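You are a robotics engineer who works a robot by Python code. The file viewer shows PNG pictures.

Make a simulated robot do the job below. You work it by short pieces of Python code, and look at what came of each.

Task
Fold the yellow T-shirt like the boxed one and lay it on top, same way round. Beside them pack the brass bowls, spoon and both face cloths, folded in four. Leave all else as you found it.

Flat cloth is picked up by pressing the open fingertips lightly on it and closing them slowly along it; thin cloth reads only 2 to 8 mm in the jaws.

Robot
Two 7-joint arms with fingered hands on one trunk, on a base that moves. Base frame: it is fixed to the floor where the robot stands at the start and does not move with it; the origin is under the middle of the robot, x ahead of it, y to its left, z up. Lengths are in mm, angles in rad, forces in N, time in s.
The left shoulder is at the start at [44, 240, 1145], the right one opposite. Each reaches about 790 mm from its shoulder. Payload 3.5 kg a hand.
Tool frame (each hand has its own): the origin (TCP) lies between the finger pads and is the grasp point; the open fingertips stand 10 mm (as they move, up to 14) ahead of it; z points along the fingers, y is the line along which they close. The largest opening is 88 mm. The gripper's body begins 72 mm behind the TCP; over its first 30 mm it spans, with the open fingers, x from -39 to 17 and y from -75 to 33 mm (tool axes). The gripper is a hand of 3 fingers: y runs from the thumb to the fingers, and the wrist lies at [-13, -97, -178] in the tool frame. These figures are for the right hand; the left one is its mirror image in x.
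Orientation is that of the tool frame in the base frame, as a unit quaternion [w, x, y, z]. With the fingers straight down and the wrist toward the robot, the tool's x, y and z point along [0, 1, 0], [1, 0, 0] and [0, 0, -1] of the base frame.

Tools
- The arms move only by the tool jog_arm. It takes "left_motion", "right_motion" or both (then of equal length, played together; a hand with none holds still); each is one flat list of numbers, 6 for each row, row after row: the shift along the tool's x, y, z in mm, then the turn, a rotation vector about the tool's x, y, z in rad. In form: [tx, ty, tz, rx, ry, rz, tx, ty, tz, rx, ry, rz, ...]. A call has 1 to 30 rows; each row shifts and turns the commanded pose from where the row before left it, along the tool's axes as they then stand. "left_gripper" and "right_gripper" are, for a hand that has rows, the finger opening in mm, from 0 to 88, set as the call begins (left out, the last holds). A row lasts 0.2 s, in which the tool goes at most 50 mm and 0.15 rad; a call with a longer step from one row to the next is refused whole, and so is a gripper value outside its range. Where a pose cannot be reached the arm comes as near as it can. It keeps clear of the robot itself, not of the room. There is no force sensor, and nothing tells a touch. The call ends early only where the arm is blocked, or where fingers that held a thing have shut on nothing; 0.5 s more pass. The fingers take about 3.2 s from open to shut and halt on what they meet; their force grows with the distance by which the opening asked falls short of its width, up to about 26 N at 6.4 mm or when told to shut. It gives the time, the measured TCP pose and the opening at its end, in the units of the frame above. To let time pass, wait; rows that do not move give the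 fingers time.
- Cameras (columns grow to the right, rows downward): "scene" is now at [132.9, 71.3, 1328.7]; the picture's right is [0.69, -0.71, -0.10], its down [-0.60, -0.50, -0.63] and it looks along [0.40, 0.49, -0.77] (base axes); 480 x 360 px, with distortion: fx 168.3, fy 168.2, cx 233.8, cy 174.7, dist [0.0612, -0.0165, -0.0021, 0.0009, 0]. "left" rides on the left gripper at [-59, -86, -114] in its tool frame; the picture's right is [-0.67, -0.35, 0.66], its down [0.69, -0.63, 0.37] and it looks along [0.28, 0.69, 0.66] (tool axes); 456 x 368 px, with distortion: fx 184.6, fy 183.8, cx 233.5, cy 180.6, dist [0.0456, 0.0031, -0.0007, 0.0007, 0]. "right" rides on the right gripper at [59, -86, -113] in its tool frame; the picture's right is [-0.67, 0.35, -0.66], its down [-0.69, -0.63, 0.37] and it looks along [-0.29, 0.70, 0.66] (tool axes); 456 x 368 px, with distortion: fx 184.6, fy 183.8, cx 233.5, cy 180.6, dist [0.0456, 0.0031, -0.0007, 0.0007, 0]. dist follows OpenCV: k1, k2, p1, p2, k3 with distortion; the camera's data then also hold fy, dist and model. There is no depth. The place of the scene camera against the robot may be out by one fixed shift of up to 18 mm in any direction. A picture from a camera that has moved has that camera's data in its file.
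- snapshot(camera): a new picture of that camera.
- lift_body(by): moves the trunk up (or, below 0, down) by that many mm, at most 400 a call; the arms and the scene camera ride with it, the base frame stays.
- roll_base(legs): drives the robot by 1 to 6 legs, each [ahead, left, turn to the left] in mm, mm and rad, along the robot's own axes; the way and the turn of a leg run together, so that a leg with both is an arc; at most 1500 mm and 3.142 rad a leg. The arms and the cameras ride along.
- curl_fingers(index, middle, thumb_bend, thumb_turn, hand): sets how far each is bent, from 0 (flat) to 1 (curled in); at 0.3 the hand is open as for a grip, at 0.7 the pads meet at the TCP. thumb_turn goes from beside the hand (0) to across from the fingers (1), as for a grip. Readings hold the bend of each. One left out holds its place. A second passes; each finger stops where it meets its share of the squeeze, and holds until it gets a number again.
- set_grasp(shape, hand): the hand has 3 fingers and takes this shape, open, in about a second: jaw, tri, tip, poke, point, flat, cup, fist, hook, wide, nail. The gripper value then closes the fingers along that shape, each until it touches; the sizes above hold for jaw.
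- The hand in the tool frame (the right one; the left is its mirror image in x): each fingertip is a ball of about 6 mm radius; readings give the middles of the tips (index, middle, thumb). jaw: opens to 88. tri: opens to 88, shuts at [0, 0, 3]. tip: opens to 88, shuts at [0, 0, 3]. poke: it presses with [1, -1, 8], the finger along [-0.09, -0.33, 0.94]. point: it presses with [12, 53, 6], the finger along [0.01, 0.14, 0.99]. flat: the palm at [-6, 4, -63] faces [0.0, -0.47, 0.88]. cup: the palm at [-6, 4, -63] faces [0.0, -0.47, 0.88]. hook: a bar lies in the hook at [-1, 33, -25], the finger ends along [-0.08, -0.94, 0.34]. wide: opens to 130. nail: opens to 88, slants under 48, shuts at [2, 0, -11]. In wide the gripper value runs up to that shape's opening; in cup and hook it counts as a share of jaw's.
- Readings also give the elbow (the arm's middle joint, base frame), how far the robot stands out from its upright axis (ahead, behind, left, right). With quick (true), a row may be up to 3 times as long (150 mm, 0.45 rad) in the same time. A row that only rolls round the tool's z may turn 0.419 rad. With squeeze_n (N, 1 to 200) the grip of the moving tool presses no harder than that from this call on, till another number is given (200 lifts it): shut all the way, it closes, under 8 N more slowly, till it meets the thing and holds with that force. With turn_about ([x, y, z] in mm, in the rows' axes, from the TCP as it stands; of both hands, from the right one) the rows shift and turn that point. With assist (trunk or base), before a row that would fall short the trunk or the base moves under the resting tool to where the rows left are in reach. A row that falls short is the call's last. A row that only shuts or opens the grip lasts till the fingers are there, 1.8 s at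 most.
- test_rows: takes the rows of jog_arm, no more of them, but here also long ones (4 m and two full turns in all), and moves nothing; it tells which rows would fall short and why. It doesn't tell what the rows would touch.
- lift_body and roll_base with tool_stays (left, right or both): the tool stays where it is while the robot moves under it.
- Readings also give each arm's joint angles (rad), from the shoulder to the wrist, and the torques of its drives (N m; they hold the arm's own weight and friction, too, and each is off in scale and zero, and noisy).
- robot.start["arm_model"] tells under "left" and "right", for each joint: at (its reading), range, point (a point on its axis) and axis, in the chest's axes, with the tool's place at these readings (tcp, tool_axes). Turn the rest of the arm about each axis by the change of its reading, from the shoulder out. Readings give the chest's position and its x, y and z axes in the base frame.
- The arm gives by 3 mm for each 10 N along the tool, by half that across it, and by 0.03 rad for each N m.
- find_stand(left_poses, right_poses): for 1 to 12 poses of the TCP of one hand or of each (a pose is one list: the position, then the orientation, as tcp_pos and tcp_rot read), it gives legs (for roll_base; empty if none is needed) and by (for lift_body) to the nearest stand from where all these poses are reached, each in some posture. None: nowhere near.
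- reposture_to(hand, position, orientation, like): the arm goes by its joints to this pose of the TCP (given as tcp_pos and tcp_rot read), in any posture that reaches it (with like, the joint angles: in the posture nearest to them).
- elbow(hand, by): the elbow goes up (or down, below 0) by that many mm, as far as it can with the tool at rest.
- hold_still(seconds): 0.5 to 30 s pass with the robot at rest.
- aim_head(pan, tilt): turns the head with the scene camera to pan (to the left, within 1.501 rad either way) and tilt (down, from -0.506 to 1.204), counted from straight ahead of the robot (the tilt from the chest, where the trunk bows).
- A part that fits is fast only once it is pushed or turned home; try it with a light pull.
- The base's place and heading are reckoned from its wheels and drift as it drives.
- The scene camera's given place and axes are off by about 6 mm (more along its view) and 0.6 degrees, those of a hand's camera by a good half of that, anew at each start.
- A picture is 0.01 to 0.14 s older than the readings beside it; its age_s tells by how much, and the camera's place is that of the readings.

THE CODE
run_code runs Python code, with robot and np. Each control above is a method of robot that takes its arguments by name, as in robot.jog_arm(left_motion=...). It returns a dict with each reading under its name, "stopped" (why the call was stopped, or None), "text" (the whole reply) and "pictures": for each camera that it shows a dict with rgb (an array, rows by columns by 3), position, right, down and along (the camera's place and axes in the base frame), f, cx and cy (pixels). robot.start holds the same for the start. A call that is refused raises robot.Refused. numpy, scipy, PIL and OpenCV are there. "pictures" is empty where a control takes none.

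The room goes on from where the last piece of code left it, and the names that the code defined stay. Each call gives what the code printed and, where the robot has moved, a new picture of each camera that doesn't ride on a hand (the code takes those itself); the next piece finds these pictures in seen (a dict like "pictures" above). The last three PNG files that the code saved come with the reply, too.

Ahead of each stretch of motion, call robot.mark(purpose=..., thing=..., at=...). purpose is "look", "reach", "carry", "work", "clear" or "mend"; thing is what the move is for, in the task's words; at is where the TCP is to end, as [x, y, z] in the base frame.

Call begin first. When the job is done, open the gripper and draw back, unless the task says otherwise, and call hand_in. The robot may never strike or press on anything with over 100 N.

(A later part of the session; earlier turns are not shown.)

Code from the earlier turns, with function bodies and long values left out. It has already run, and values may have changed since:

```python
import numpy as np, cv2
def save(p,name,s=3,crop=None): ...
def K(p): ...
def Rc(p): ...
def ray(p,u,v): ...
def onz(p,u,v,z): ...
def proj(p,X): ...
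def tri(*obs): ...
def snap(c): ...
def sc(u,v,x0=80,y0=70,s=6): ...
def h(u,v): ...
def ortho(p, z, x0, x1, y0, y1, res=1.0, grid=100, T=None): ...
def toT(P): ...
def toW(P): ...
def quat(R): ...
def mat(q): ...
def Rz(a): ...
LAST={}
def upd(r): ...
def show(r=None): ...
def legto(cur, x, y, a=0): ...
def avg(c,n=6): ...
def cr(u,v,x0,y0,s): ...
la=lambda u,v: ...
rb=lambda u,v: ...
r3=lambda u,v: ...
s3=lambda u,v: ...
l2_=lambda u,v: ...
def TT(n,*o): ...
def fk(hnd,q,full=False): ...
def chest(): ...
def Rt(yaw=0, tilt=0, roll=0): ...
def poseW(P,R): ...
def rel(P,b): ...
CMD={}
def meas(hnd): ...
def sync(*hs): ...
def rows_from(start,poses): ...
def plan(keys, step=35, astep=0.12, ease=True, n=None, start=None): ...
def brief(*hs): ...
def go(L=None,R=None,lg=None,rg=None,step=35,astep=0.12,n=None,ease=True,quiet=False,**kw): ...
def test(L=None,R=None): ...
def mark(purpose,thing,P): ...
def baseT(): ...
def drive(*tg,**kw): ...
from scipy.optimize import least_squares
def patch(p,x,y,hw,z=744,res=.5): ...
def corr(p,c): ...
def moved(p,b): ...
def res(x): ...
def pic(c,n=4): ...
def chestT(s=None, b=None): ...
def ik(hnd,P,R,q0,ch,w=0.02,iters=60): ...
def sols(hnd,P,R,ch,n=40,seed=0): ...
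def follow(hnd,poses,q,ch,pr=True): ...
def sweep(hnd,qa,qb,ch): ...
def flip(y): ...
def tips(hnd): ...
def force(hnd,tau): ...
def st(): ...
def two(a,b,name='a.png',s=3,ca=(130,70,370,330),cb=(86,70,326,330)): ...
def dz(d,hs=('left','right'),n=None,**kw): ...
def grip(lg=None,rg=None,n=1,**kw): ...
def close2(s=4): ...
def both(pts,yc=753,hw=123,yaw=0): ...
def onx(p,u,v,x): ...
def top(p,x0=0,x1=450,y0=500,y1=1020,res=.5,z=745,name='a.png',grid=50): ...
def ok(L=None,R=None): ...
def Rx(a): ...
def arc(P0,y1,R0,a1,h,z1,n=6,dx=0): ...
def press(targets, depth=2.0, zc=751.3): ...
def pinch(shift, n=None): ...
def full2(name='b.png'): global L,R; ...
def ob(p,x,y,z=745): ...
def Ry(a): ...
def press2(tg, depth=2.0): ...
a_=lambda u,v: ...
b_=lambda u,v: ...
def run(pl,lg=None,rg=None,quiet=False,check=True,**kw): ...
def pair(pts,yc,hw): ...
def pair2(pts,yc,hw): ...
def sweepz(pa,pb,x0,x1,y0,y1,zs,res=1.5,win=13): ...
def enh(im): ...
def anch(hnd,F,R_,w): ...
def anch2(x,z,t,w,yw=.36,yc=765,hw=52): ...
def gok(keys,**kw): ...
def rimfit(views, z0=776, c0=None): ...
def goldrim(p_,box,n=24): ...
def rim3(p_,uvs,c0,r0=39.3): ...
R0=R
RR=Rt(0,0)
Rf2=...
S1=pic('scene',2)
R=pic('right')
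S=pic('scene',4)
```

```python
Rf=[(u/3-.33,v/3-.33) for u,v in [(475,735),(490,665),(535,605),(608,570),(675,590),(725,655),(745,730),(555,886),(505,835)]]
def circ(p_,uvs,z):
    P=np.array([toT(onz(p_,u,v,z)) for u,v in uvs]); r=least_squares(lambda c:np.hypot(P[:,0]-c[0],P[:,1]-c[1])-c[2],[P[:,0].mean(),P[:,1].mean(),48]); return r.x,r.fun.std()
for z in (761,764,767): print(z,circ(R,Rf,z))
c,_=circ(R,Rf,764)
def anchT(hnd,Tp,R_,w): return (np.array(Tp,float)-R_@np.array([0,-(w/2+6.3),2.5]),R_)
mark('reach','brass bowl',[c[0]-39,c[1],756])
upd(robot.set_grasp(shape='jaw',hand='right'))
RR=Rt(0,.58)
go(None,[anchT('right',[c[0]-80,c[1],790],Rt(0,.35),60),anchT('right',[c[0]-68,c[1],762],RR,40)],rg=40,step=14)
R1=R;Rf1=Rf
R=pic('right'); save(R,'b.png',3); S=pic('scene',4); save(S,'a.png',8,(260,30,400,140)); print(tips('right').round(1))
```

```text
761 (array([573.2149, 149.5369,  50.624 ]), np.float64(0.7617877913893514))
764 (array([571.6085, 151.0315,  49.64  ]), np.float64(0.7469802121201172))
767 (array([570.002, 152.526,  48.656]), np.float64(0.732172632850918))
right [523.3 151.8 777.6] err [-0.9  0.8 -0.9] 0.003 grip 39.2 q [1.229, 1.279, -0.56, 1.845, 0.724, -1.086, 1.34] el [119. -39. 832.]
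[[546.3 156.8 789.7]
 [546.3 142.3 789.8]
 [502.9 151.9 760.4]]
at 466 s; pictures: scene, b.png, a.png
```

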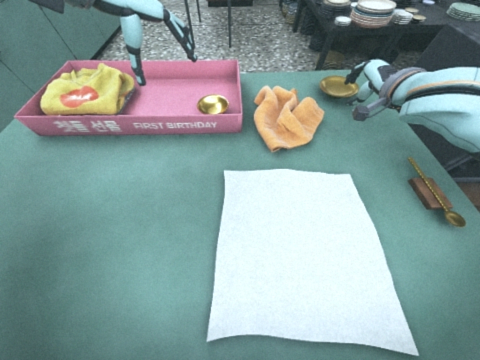

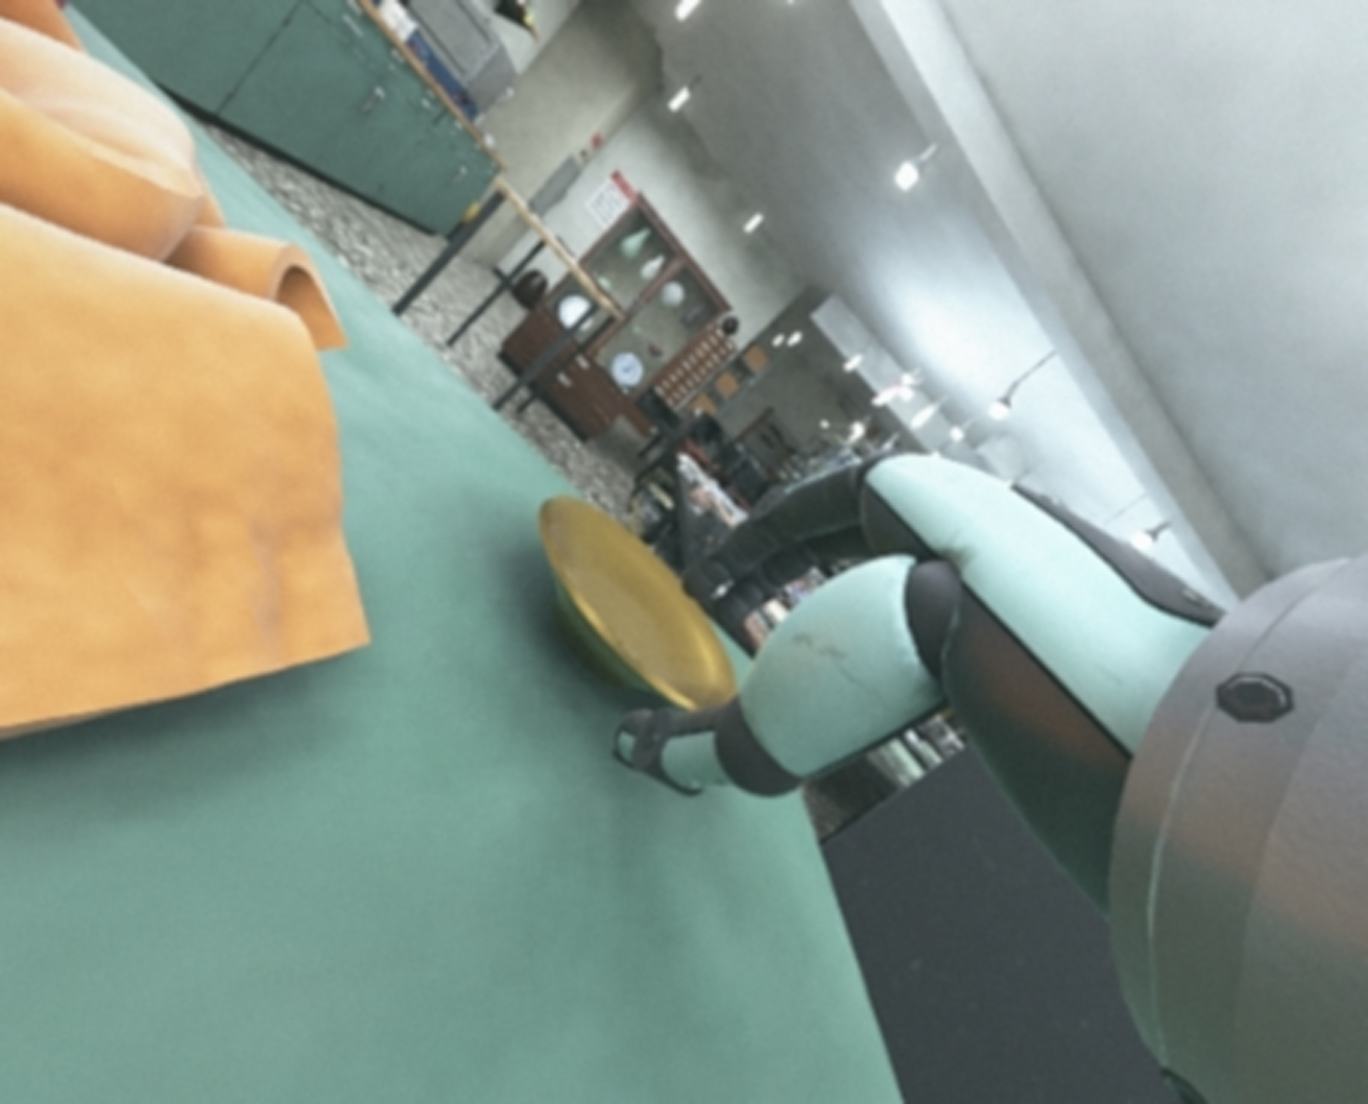

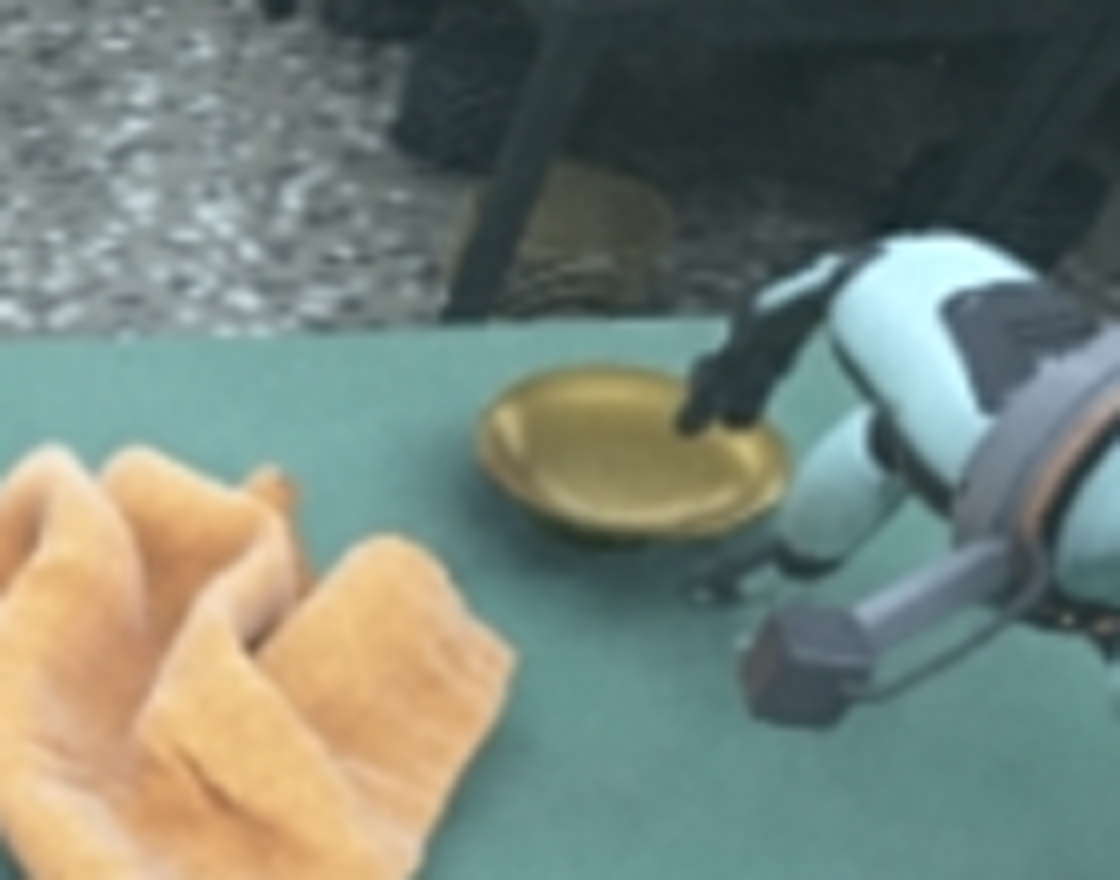

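```python
Rf=[(u/3-.33,v/3-.33) for u,v in [(540,520),(560,496),(620,525),(680,580),(725,650),(735,690),(700,708),(640,680),(570,590),(548,552)]]
def rimfit2(views,c0):
    a=np.linspace(0,2*np.pi,360)
    def res(x):
        C3=np.array([toW([x[0]+x[3]*np.cos(t),x[1]+x[3]*np.sin(t),x[2]]) for t in a[::3]]); o=[]
        for p_,uvs in views:
            U=np.array(proj(p_,C3)).reshape(-1,2); V=np.roll(U,-1,0)
            for uv in uvs:
                d=V-U; t=np.clip(((np.array(uv)-U)*d).sum(1)/(d*d).sum(1),0,1); o.append(np.linalg.norm(U+t[:,None]*d-uv,axis=1).min())
        return o
    r=least_squares(res,c0,diff_step=1e-4); print(r.x.round(1),np.sqrt(np.mean(r.fun**2)).round(2)); return r.x
c=rimfit2([(R1,Rf1),(R,Rf)],[571,151,764,50])
upd(robot.elbow(hand='right',by=35)); sync('right'); brief('right')
```

```text
[571.  151.7 765.1  49.3] 0.87
right [523.6 151.5 777.5] err [0. 0. 0.] 0.0 grip 39.2 q [1.326, 1.354, -0.726, 1.845, 0.703, -1.031, 1.442] el [118. -44. 859.]
at 467 s; pictures: scene
```

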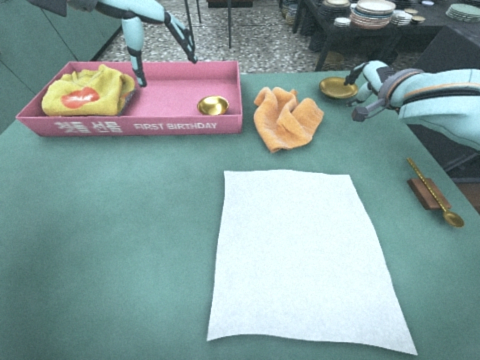

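```python
Tp=np.array([528,152.5,749.7])
go(None,[anchT('right',[510,152.5,750.5],RR,40),anchT('right',Tp,RR,40)],step=8,quiet=True); print(tips('right').round(1))
pl=plan({'right':[anchT('right',Tp,RR,2)]},n=7,ease=False); pl['right']+=[pl['right'][-1]]*3
run(pl,None,0,quiet=True,squeeze_n=200); print(LAST['right_grip_width'],tips('right').round(1))
R1=pic('right',2)
mark('carry','brass bowl',[570,520,760])
go(None,[(CMD['right'][0]+[0,0,25],Rt(0,.68))],step=6); print(tips('right').round(1))
R=pic('right'); two(R1,R,'b.png',s=5,ca=(140,130,300,290),cb=(140,130,300,290)); S=pic('scene',4); save(S,'a.png',8,(260,30,400,140))
```

```text
[[571.9 156.6 777.9]
 [571.8 142.1 778.1]
 [528.4 151.8 748.7]]
5.2 [[538.5 157.8 758.7]
 [542.7 141.8 760.9]
 [527.4 152.5 752.2]]
right [533.5 151.8 781.6] err [ 0.7 -0.7  0.8] 0.005 grip 1.0 q [1.279, 1.323, -0.695, 1.836, 0.525, -0.977, 1.506] el [118. -42. 846.]
[[539.4 156.7 781.8]
 [538.5 143.5 782.3]
 [530.8 150.6 778. ]]
at 473 s; pictures: scene, b.png, a.png
```

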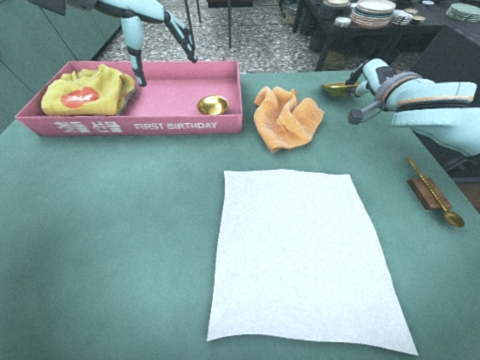

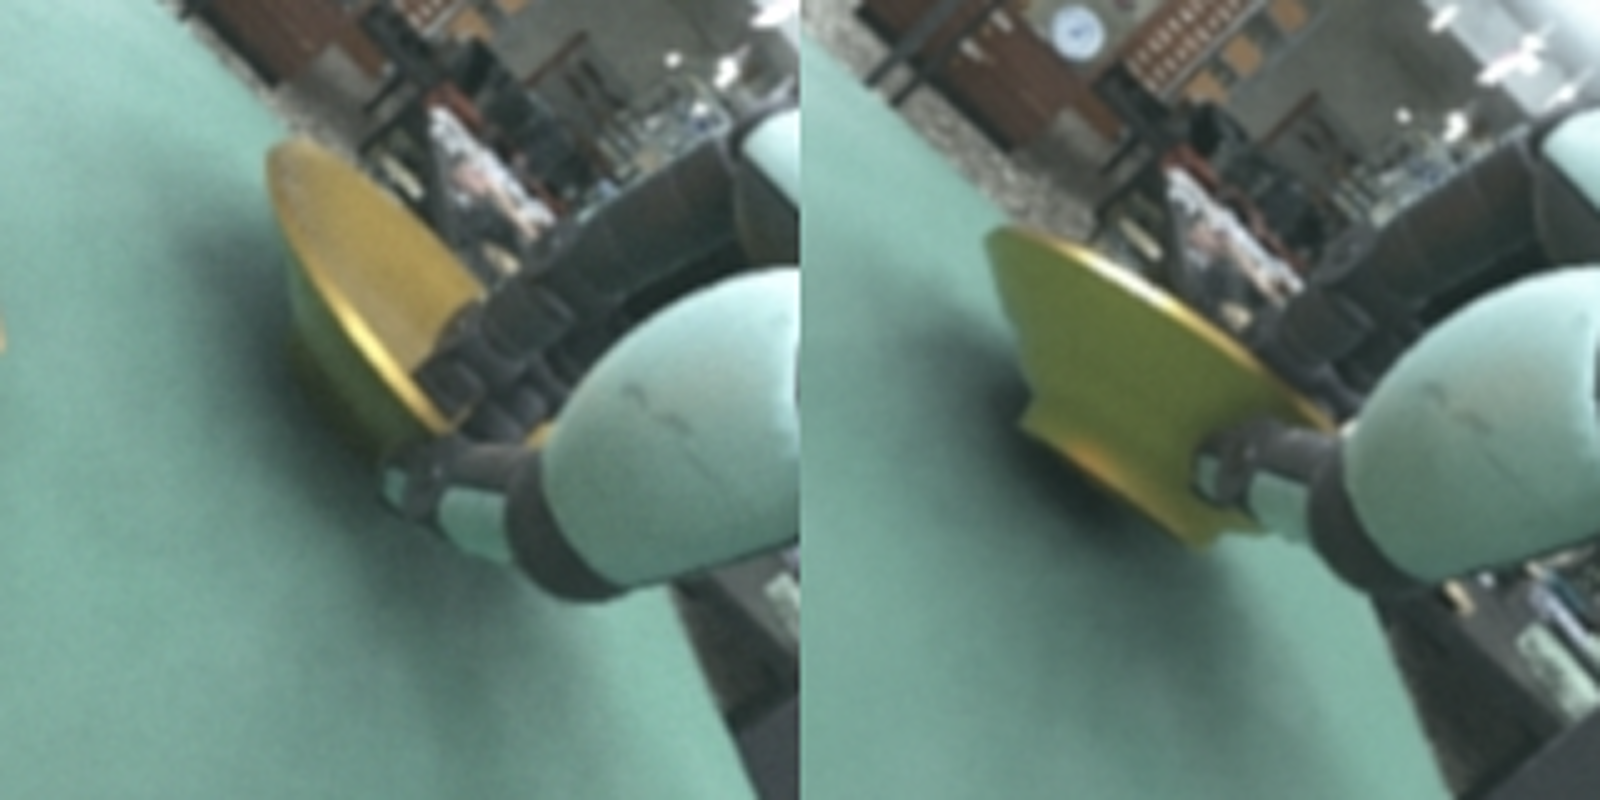

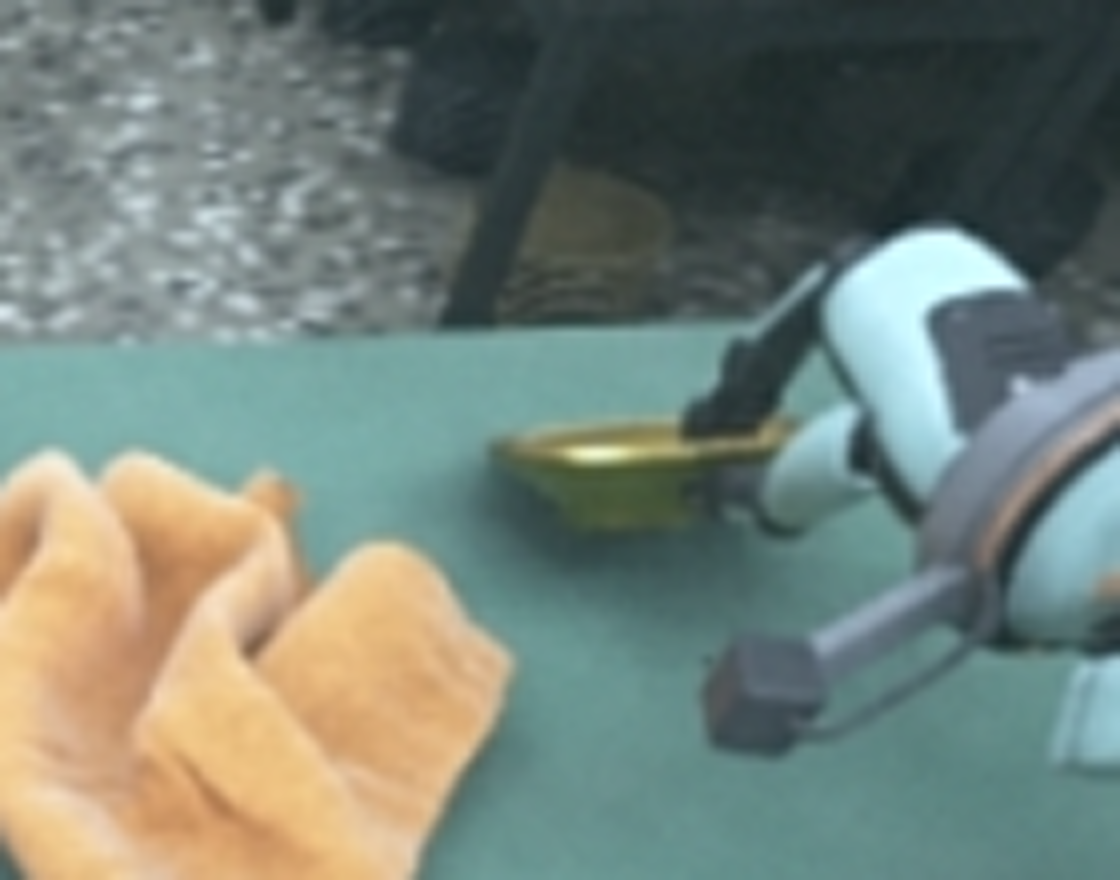

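```python
R1=R
go(None,[([533,153,800],Rt(0,.8)),([533,155,825],Rt(0,.92))],step=7); print(tips('right').round(1))
R=pic('right'); two(R1,R,'b.png',s=5,ca=(140,130,300,290),cb=(140,130,300,290)); S=pic('scene',4); save(S,'a.png',8,(260,20,400,130))
```

```text
right [533.7 154.9 824.8] err [ 0.7 -0.1 -0.2] 0.004 grip 0.8 q [1.189, 1.297, -0.59, 1.887, 0.197, -0.948, 1.658] el [111. -44. 830.]
[[539.  159.7 827.5]
 [538.4 145.3 827. ]
 [532.2 156.8 820.5]]
at 475 s; pictures: scene, b.png, a.png
```

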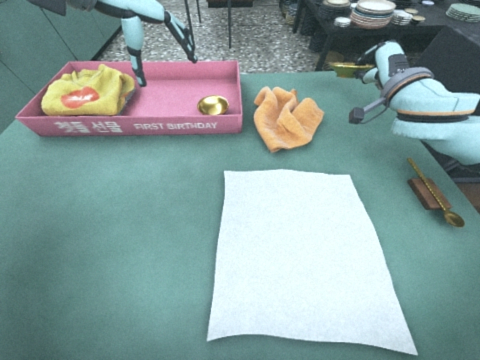

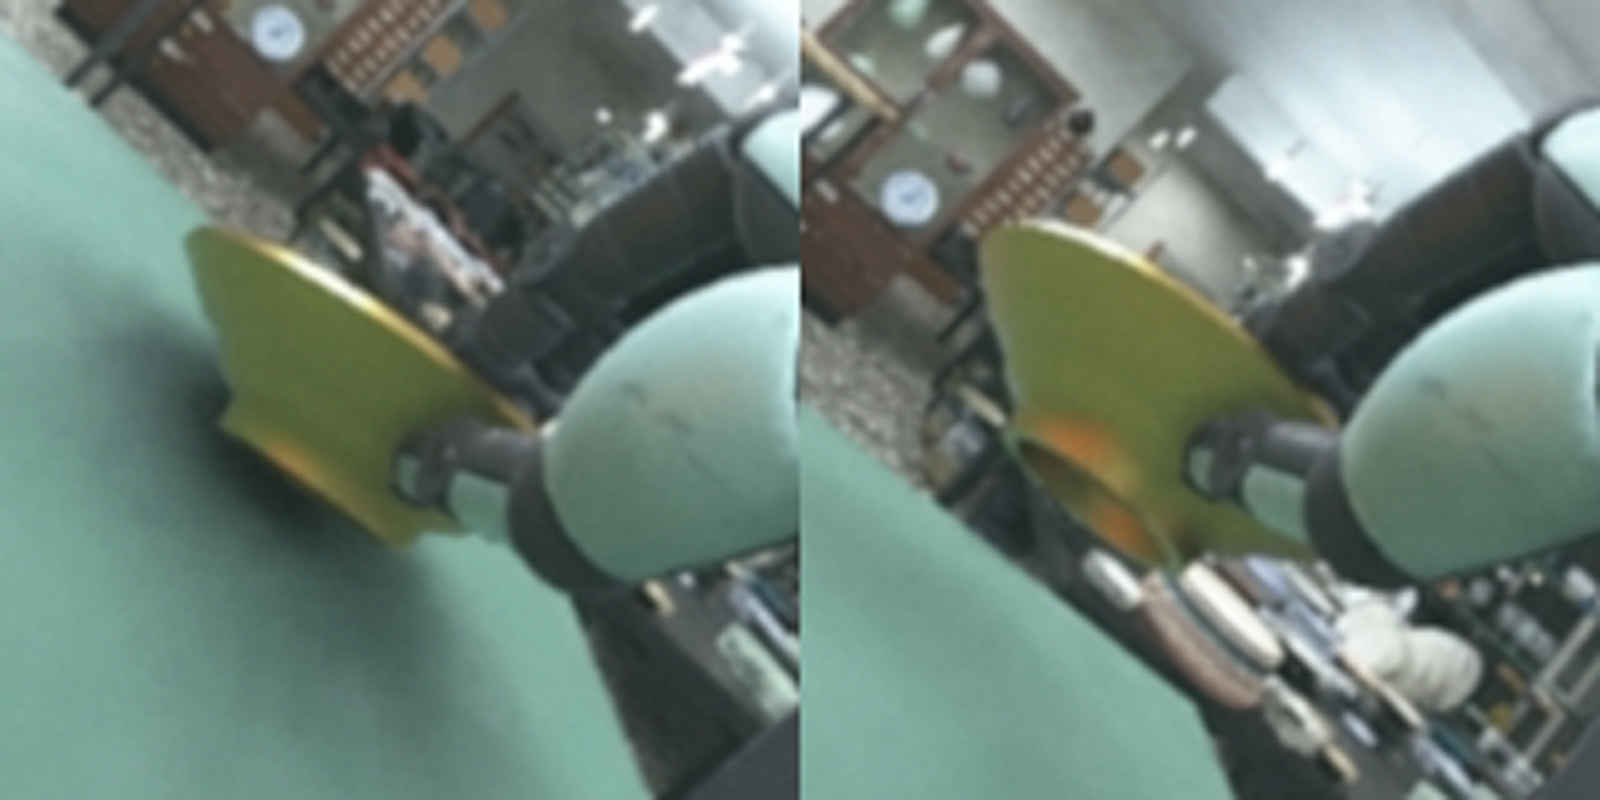

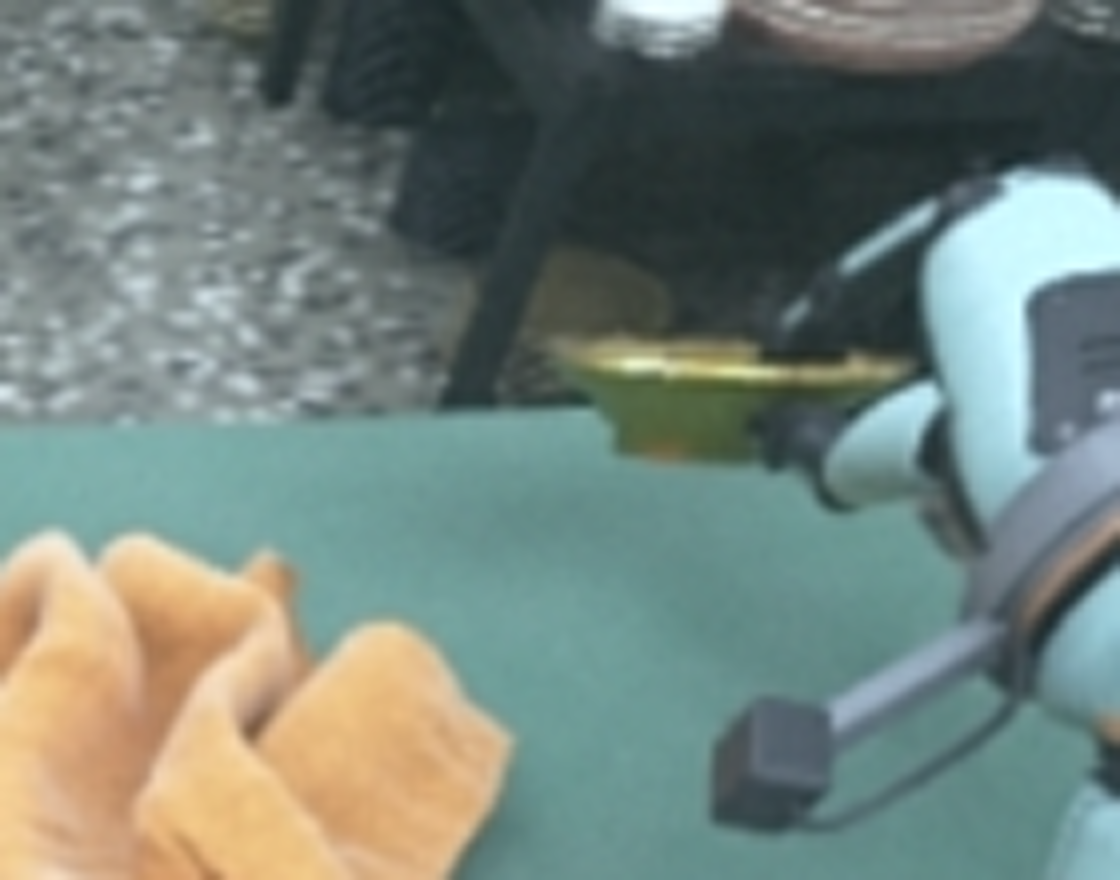

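```python
for by in (640,720,800):
    ch=chestT(-210,(-232,by,0)); q=np.array(LAST['right_joint angles']); print(by)
    follow('right',[([533,by-280,880],Rt(0,.92)),([560,510,860],Rt(-.6,.9)),([568,510,790],Rt(-.6,.7)),([568,510,759],Rt(-.6,.56)),([500,520,860],Rt(-.3,.4))],q,ch)
print(chestT(-210)[0],chestT()[0])
```

```text
640
  right [533 360 880] [ 1.31  1.29 -0.63  1.85  0.35 -0.97  1.57] 0.0 0.0 [119. 162. 859.]
  right [560 510 860] [ 1.63  0.44 -0.72  1.36  0.16 -2.01  1.87] 0.1 0.0 [227. 392. 805.]
  right [568 510 790] [ 1.58  0.4  -0.68  1.26  0.25 -1.96  1.88] 0.2 0.0 [221. 399. 787.]
  right [568 510 759] [ 1.56  0.38 -0.63  1.21  0.33 -1.94  1.86] 0.1 0.0 [219. 403. 782.]
  right [500 520 860] [ 1.55  0.4  -0.32  1.65  0.74 -2.28  1.57] 0.0 0.0 [221. 389. 787.]
720
  right [533 440 880] [ 1.31  1.29 -0.63  1.85  0.35 -0.97  1.57] 0.0 0.0 [119. 242. 859.]
  right [560 510 860] [ 1.53  0.65 -0.68  1.52  0.22 -1.93  1.82] 0.0 0.0 [215. 403. 800.]
  right [568 510 790] [ 1.48  0.6  -0.64  1.42  0.31 -1.89  1.82] 0.2 0.0 [210. 412. 782.]
  right [568 510 759] [ 1.47  0.58 -0.6   1.37  0.41 -1.88  1.8 ] 0.1 0.0 [209. 417. 777.]
  right [500 520 860] [ 1.47  0.65 -0.3   1.75  0.91 -2.19  1.54] 0.0 0.0 [208. 392. 793.]
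800
  right [533 520 880] [ 1.31  1.29 -0.63  1.85  0.35 -0.97  1.57] 0.0 0.0 [119. 322. 859.]
  right [560 510 860] [ 1.45  0.86 -0.64  1.6   0.26 -1.79  1.78] 0.0 0.0 [191. 422. 808.]
  right [568 510 790] [ 1.41  0.81 -0.62  1.5   0.37 -1.75  1.77] 0.2 0.0 [189. 431. 791.]
  right [568 510 759] [ 1.4   0.78 -0.59  1.44  0.48 -1.75  1.74] 0.1 0.0 [190. 436. 786.]
  right [500 520 860] [ 1.41  0.95 -0.33  1.78  1.04 -1.97  1.49] 0.0 0.0 [176. 391. 821.]
[-117.7204  435.3531  909.5   ] [-111.4159  436.6008  903.    ]
at 475 s; pictures: none, as the robot has not moved
```

```python
mark('carry','brass bowl',[568,510,759])
upd(robot.lift_body(by=60)); sync()
drive((-232,740,0)); brief()
S=pic('scene',4); top(S,380,700,380,940,.5,z=792,grid=50,name='a.png')
ch=chestT(); follow('right',[CMD['right'],([560,510,860],Rt(-.6,.9)),([568,510,790],Rt(-.6,.7)),([568,510,759],Rt(-.6,.56))],np.array(LAST['right_joint angles']),ch)
```

```text
base [-229.283  432.833    0.01 ] stopped in leg 1: the robot was blocked; the commanded pose is now the measured one
left [438.7 561.3 944.1] err [0. 0. 0.] 0.0 grip 91.6 q [1.745, 0.99, -0.728, 1.44, 2.018, -1.548, 0.37] el [175. 823. 985.]
right [532.2 152.8 893.9] err [0. 0. 0.] 0.0 grip 0.4 q [0.97, 0.852, -0.182, 1.744, 0.272, -0.859, 1.019] el [ 97.  19. 805.]
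  right [532. 153. 894.] [ 0.98  0.84 -0.19  1.73  0.26 -0.85  1.02] 0.1 0.0 [101.  19. 802.]
  right [560 510 860] [ 1.84 -0.23 -0.42  0.33 -0.47 -1.67  2.06] 40.1 0.018 [142. 409. 956.]
  right [568 510 790] [ 1.97 -0.12 -1.6   0.33  0.87 -1.63  2.26] 42.5 0.077 [135. 410. 919.]
  right [568 510 759] [ 1.95 -0.11 -1.56  0.33  0.93 -1.57  2.21] 45.5 0.082 [138. 406. 917.]
at 479 s; pictures: scene, a.png
```

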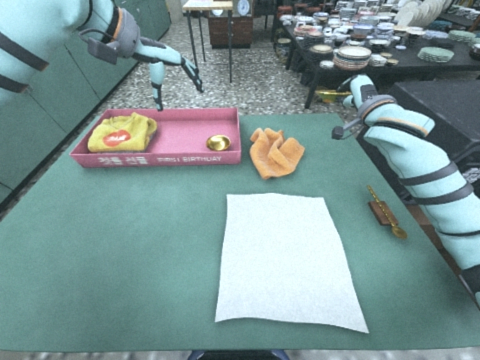

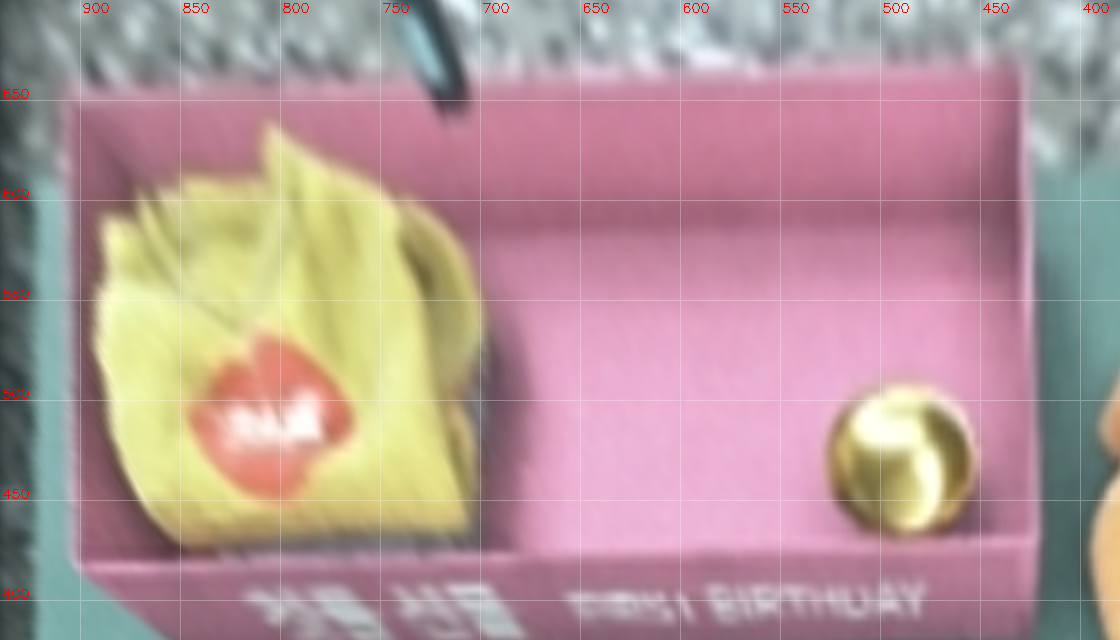

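```python
print({k:LAST[k] for k in ['trunk travel left (down, up)','stands out','chest position','right_joint torques','left_joint torques']})
save(S,'a.png',3)
full2()
print(chestT()[0])
```

```text
{'trunk travel left (down, up)': [-69.0, 386.0], 'stands out': [780.0, 260.0, 460.0, 500.0], 'chest position': [-57.6, 711.3, 970.8], 'right_joint torques': [10.73, 8.74, 4.12, 3.03, -0.37, 0.28, 0.05], 'left_joint torques': [14.95, 5.19, 5.54, 1.2, 0.04, 0.34, 0.05]}
[-142.2506  436.867   970.8   ]
at 479 s; pictures: a.png, b.png
```

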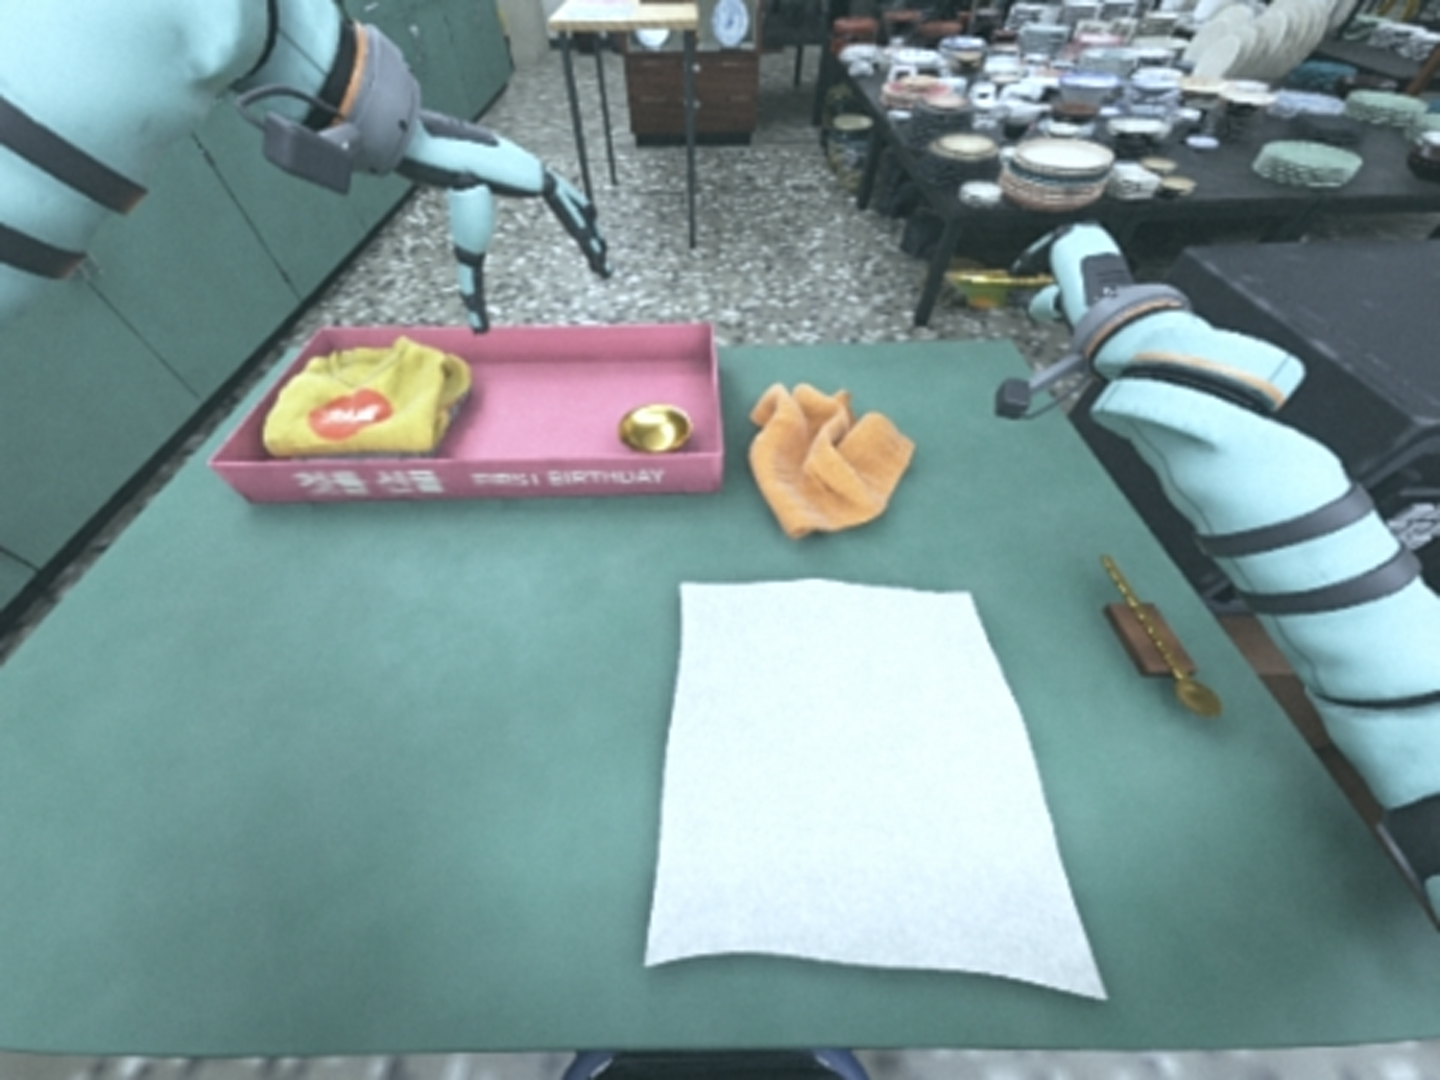

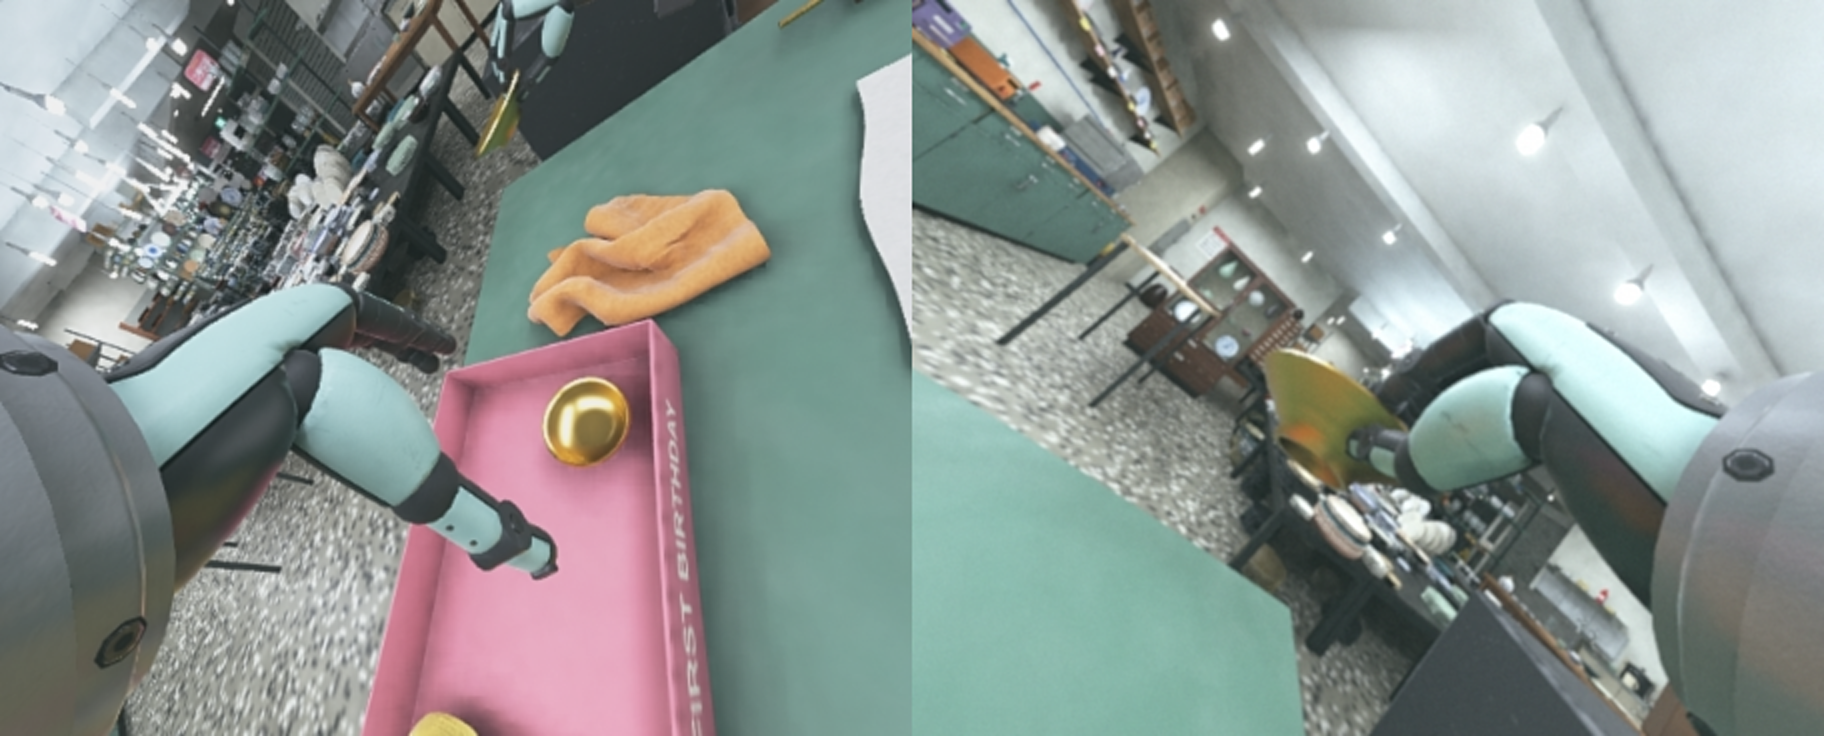

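```python
mark('mend','brass bowl',[532,153,894])
r=upd(robot.elbow(hand='right',by=130)); sync(); brief('right'); print(r['stopped'])
if toT(LAST['right_elbow'])[2]>880:
    mark('carry','brass bowl',[568,510,759])
    drive((-236,740,0)); brief()
S=pic('scene',4); top(S,380,700,380,940,.5,z=792,grid=50,name='a.png')
ch=chestT(); follow('right',[CMD['right'],([560,510,860],Rt(-.6,.9)),([568,510,790],Rt(-.6,.7)),([568,510,759],Rt(-.6,.56))],np.array(LAST['right_joint angles']),ch)
```

```text
right [531.9 152.4 894. ] err [0. 0. 0.] 0.0 grip 0.4 q [1.306, 1.299, -0.894, 1.763, 0.099, -0.887, 1.834] el [100. -36. 934.]
None
base [-239.024  742.171    0.006] None
left [431.9 864.1 944. ] err [0. 0. 0.] 0.0 grip 91.6 q [1.744, 0.99, -0.728, 1.44, 2.018, -1.548, 0.37] el [ 169. 1127.  985.]
right [523.9 455.3 894.2] err [0. 0. 0.] 0.0 grip 0.4 q [1.306, 1.297, -0.89, 1.763, 0.105, -0.887, 1.829] el [ 91. 268. 934.]
  right [524. 455. 894.] [ 1.31  1.28 -0.89  1.75  0.1  -0.89  1.83] 0.0 0.0 [ 96. 268. 930.]
  right [560 510 860] [ 1.45  0.68 -0.85  1.35  0.18 -1.76  1.97] 0.0 0.0 [182. 414. 865.]
  right [568 510 790] [ 1.43  0.63 -0.84  1.22  0.28 -1.66  1.95] 0.2 0.001 [181. 427. 853.]
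  right [568 510 759] [ 1.42  0.6  -0.82  1.15  0.38 -1.62  1.89] 0.1 0.0 [182. 432. 851.]
at 482 s; pictures: scene, a.png
```

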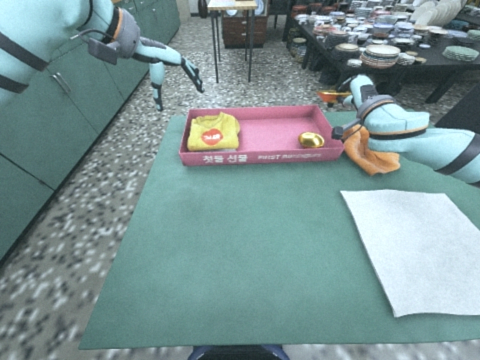

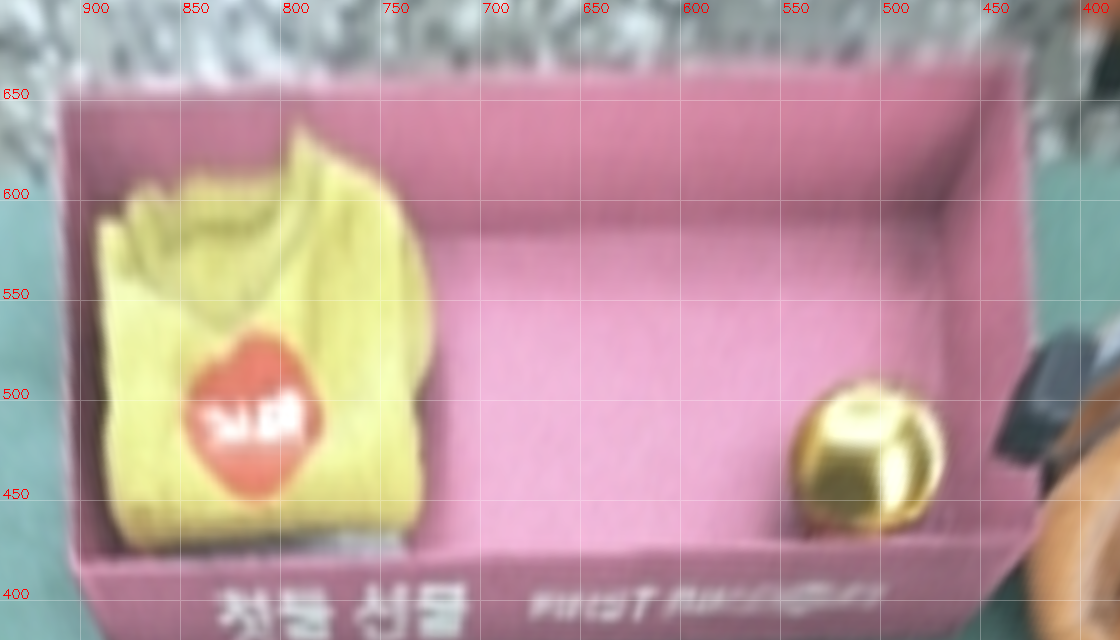

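```python
go(None,[([555,500,865],Rt(-.45,.9)),([567,510,825],Rt(-.6,.86)),([567,510,803],Rt(-.6,.79))],step=13)
R=pic('right'); save(R,'b.png',3); S=pic('scene',4); save(S,'a.png',8,(250,90,380,190))
```

```text
right [566.6 510.  802.6] err [-0.4 -0.  -0.4] 0.004 grip 0.6 q [1.41, 0.642, -0.853, 1.269, 0.202, -1.689, 1.981] el [176. 422. 853.]
at 485 s; pictures: scene, b.png, a.png
```

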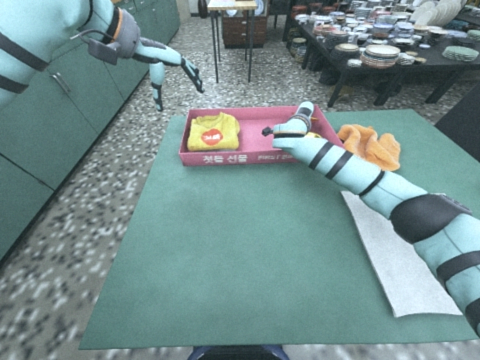

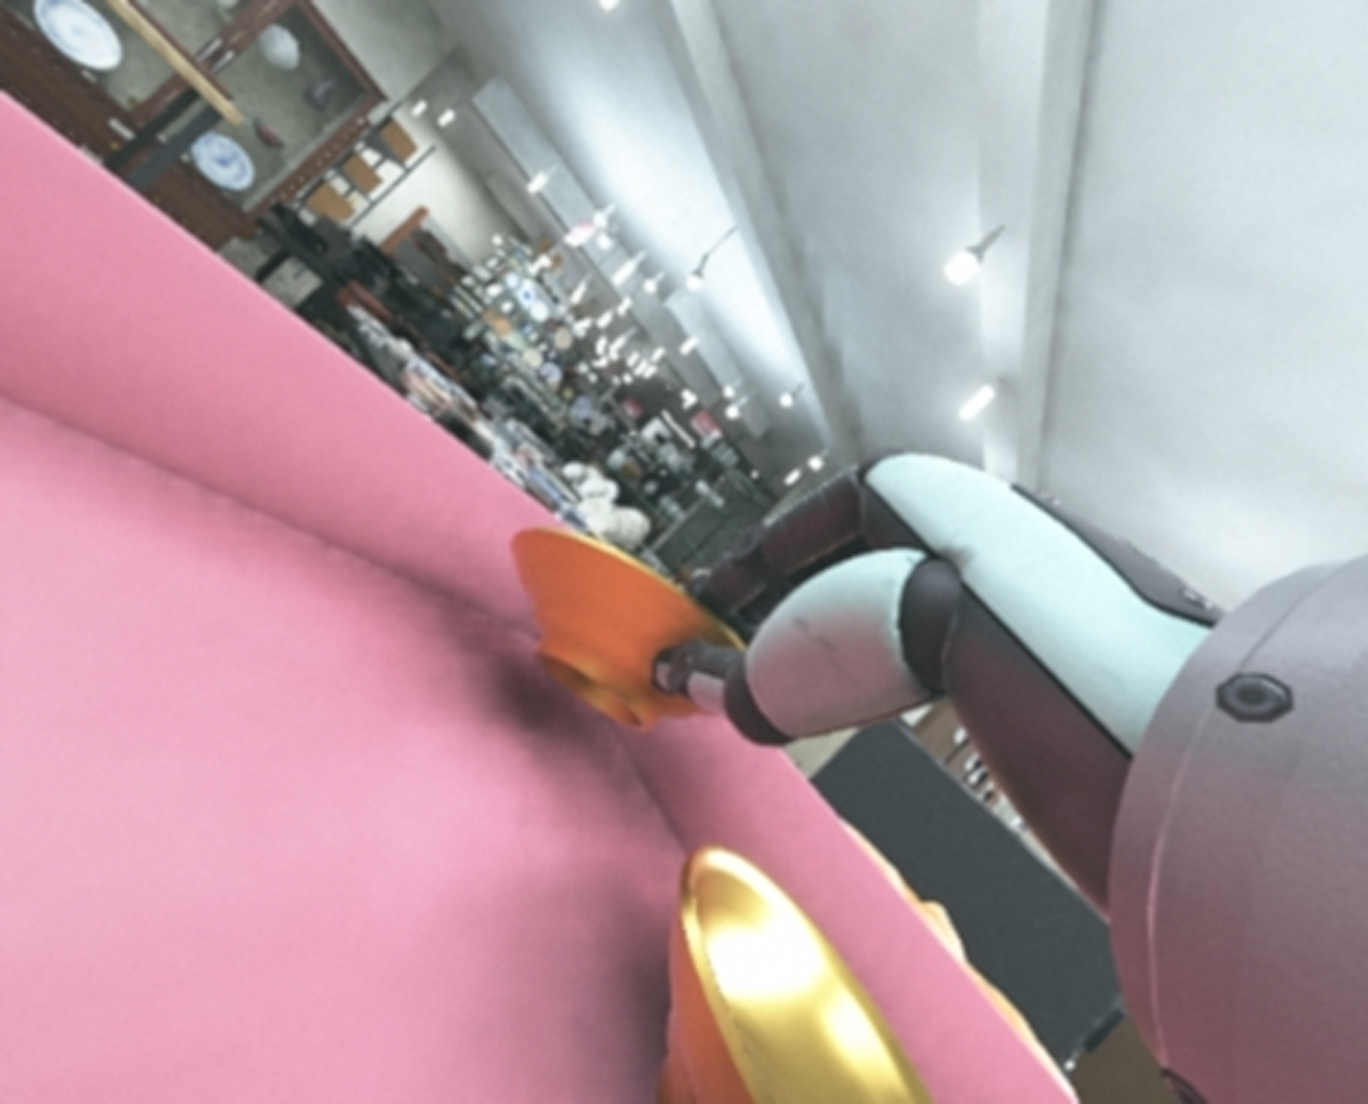

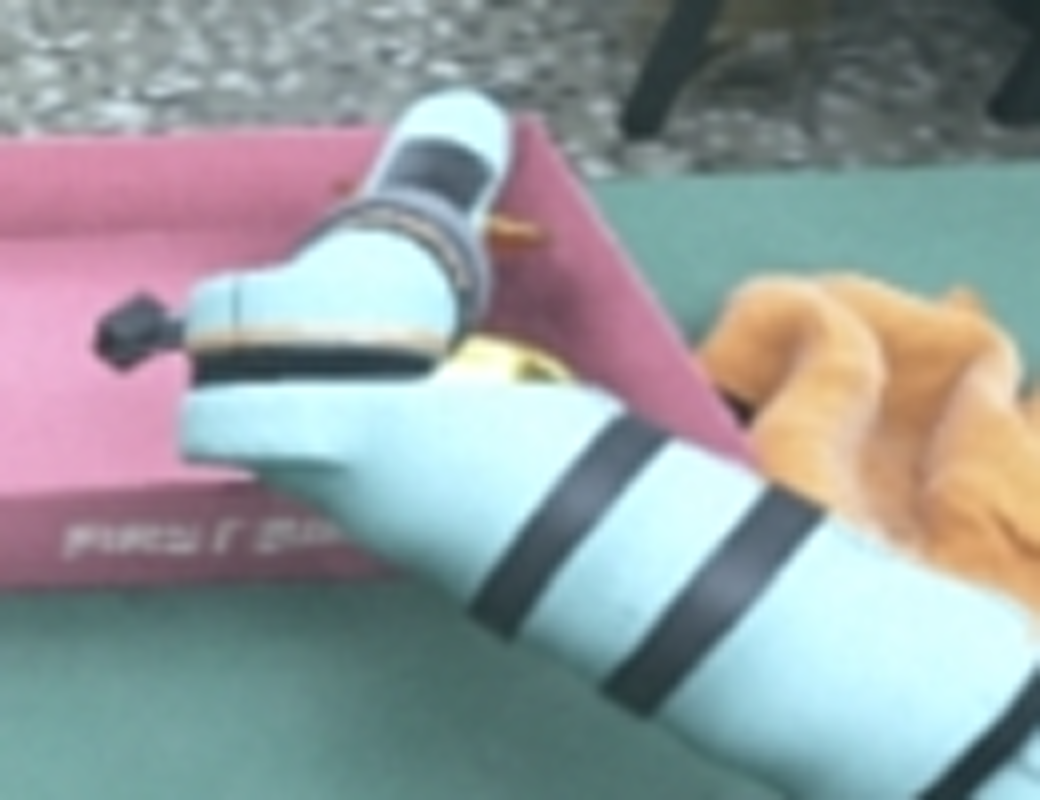

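```python
RR=Rt(-.6,.55)
go(None,[([567,510,785],Rt(-.6,.68)),([567,510,761],RR)],step=7,quiet=True); st()
R1=pic('right',2)
Tp=tips('right')[2]; Tp=CMD['right'][0]+RR@np.array([0,-6.3,2.5])
mark('clear','brass bowl',[520,540,860])
pl=plan({'right':[anchT('right',Tp+[0,0,-1],RR,30)]},n=7,ease=False); pl['right']=[CMD['right']]+pl['right']+[pl['right'][-1]]
run(pl,None,30,quiet=True); print(LAST['right_grip_width'],tips('right').round(1))
d=np.array([np.cos(.6),-np.sin(.6),0])
go(None,[anchT('right',Tp-10*d+[0,0,5],Rt(-.6,.5),30),anchT('right',Tp-19*d+[0,0,22],Rt(-.6,.45),30),anchT('right',Tp-25*d+[0,0,80],Rt(-.55,.35),30)],step=10)
R=pic('right'); two(R1,R,'b.png',s=2,ca=(0,0,456,368),cb=(0,0,456,368)); S=pic('scene',4); save(S,'a.png',8,(250,90,380,190))
```

```text
left [430.8 865.  944.4] err [-1.1  0.9  0.4] g 91.6 tipz [947.3 948.2 939. ] tau [14.46, 4.67, 5.33, 0.88, 0.05, 0.36] bend [0.29, 0.29, 0.37, 0.97]
right [565.9 511.9 766.9] err [-1.1  1.9  5.9] g 1.8 tipz [766.  767.1 761.2] tau [7.26, 3.97, 1.92, 0.33, 1.32, 0.0] bend [0.72, 0.71, 0.68, 1.0]
31.6 [[597.1 495.8 775.7]
 [588.8 484.3 776.6]
 [562.2 512.  753.4]]
right [559.1 516.7 845.9] err [-0.2  0.3  0.7] 0.004 grip 30.8 q [1.538, 0.637, -0.592, 1.215, 0.721, -1.833, 1.655] el [192. 433. 893.]
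at 493 s; pictures: scene, b.png, a.png
```

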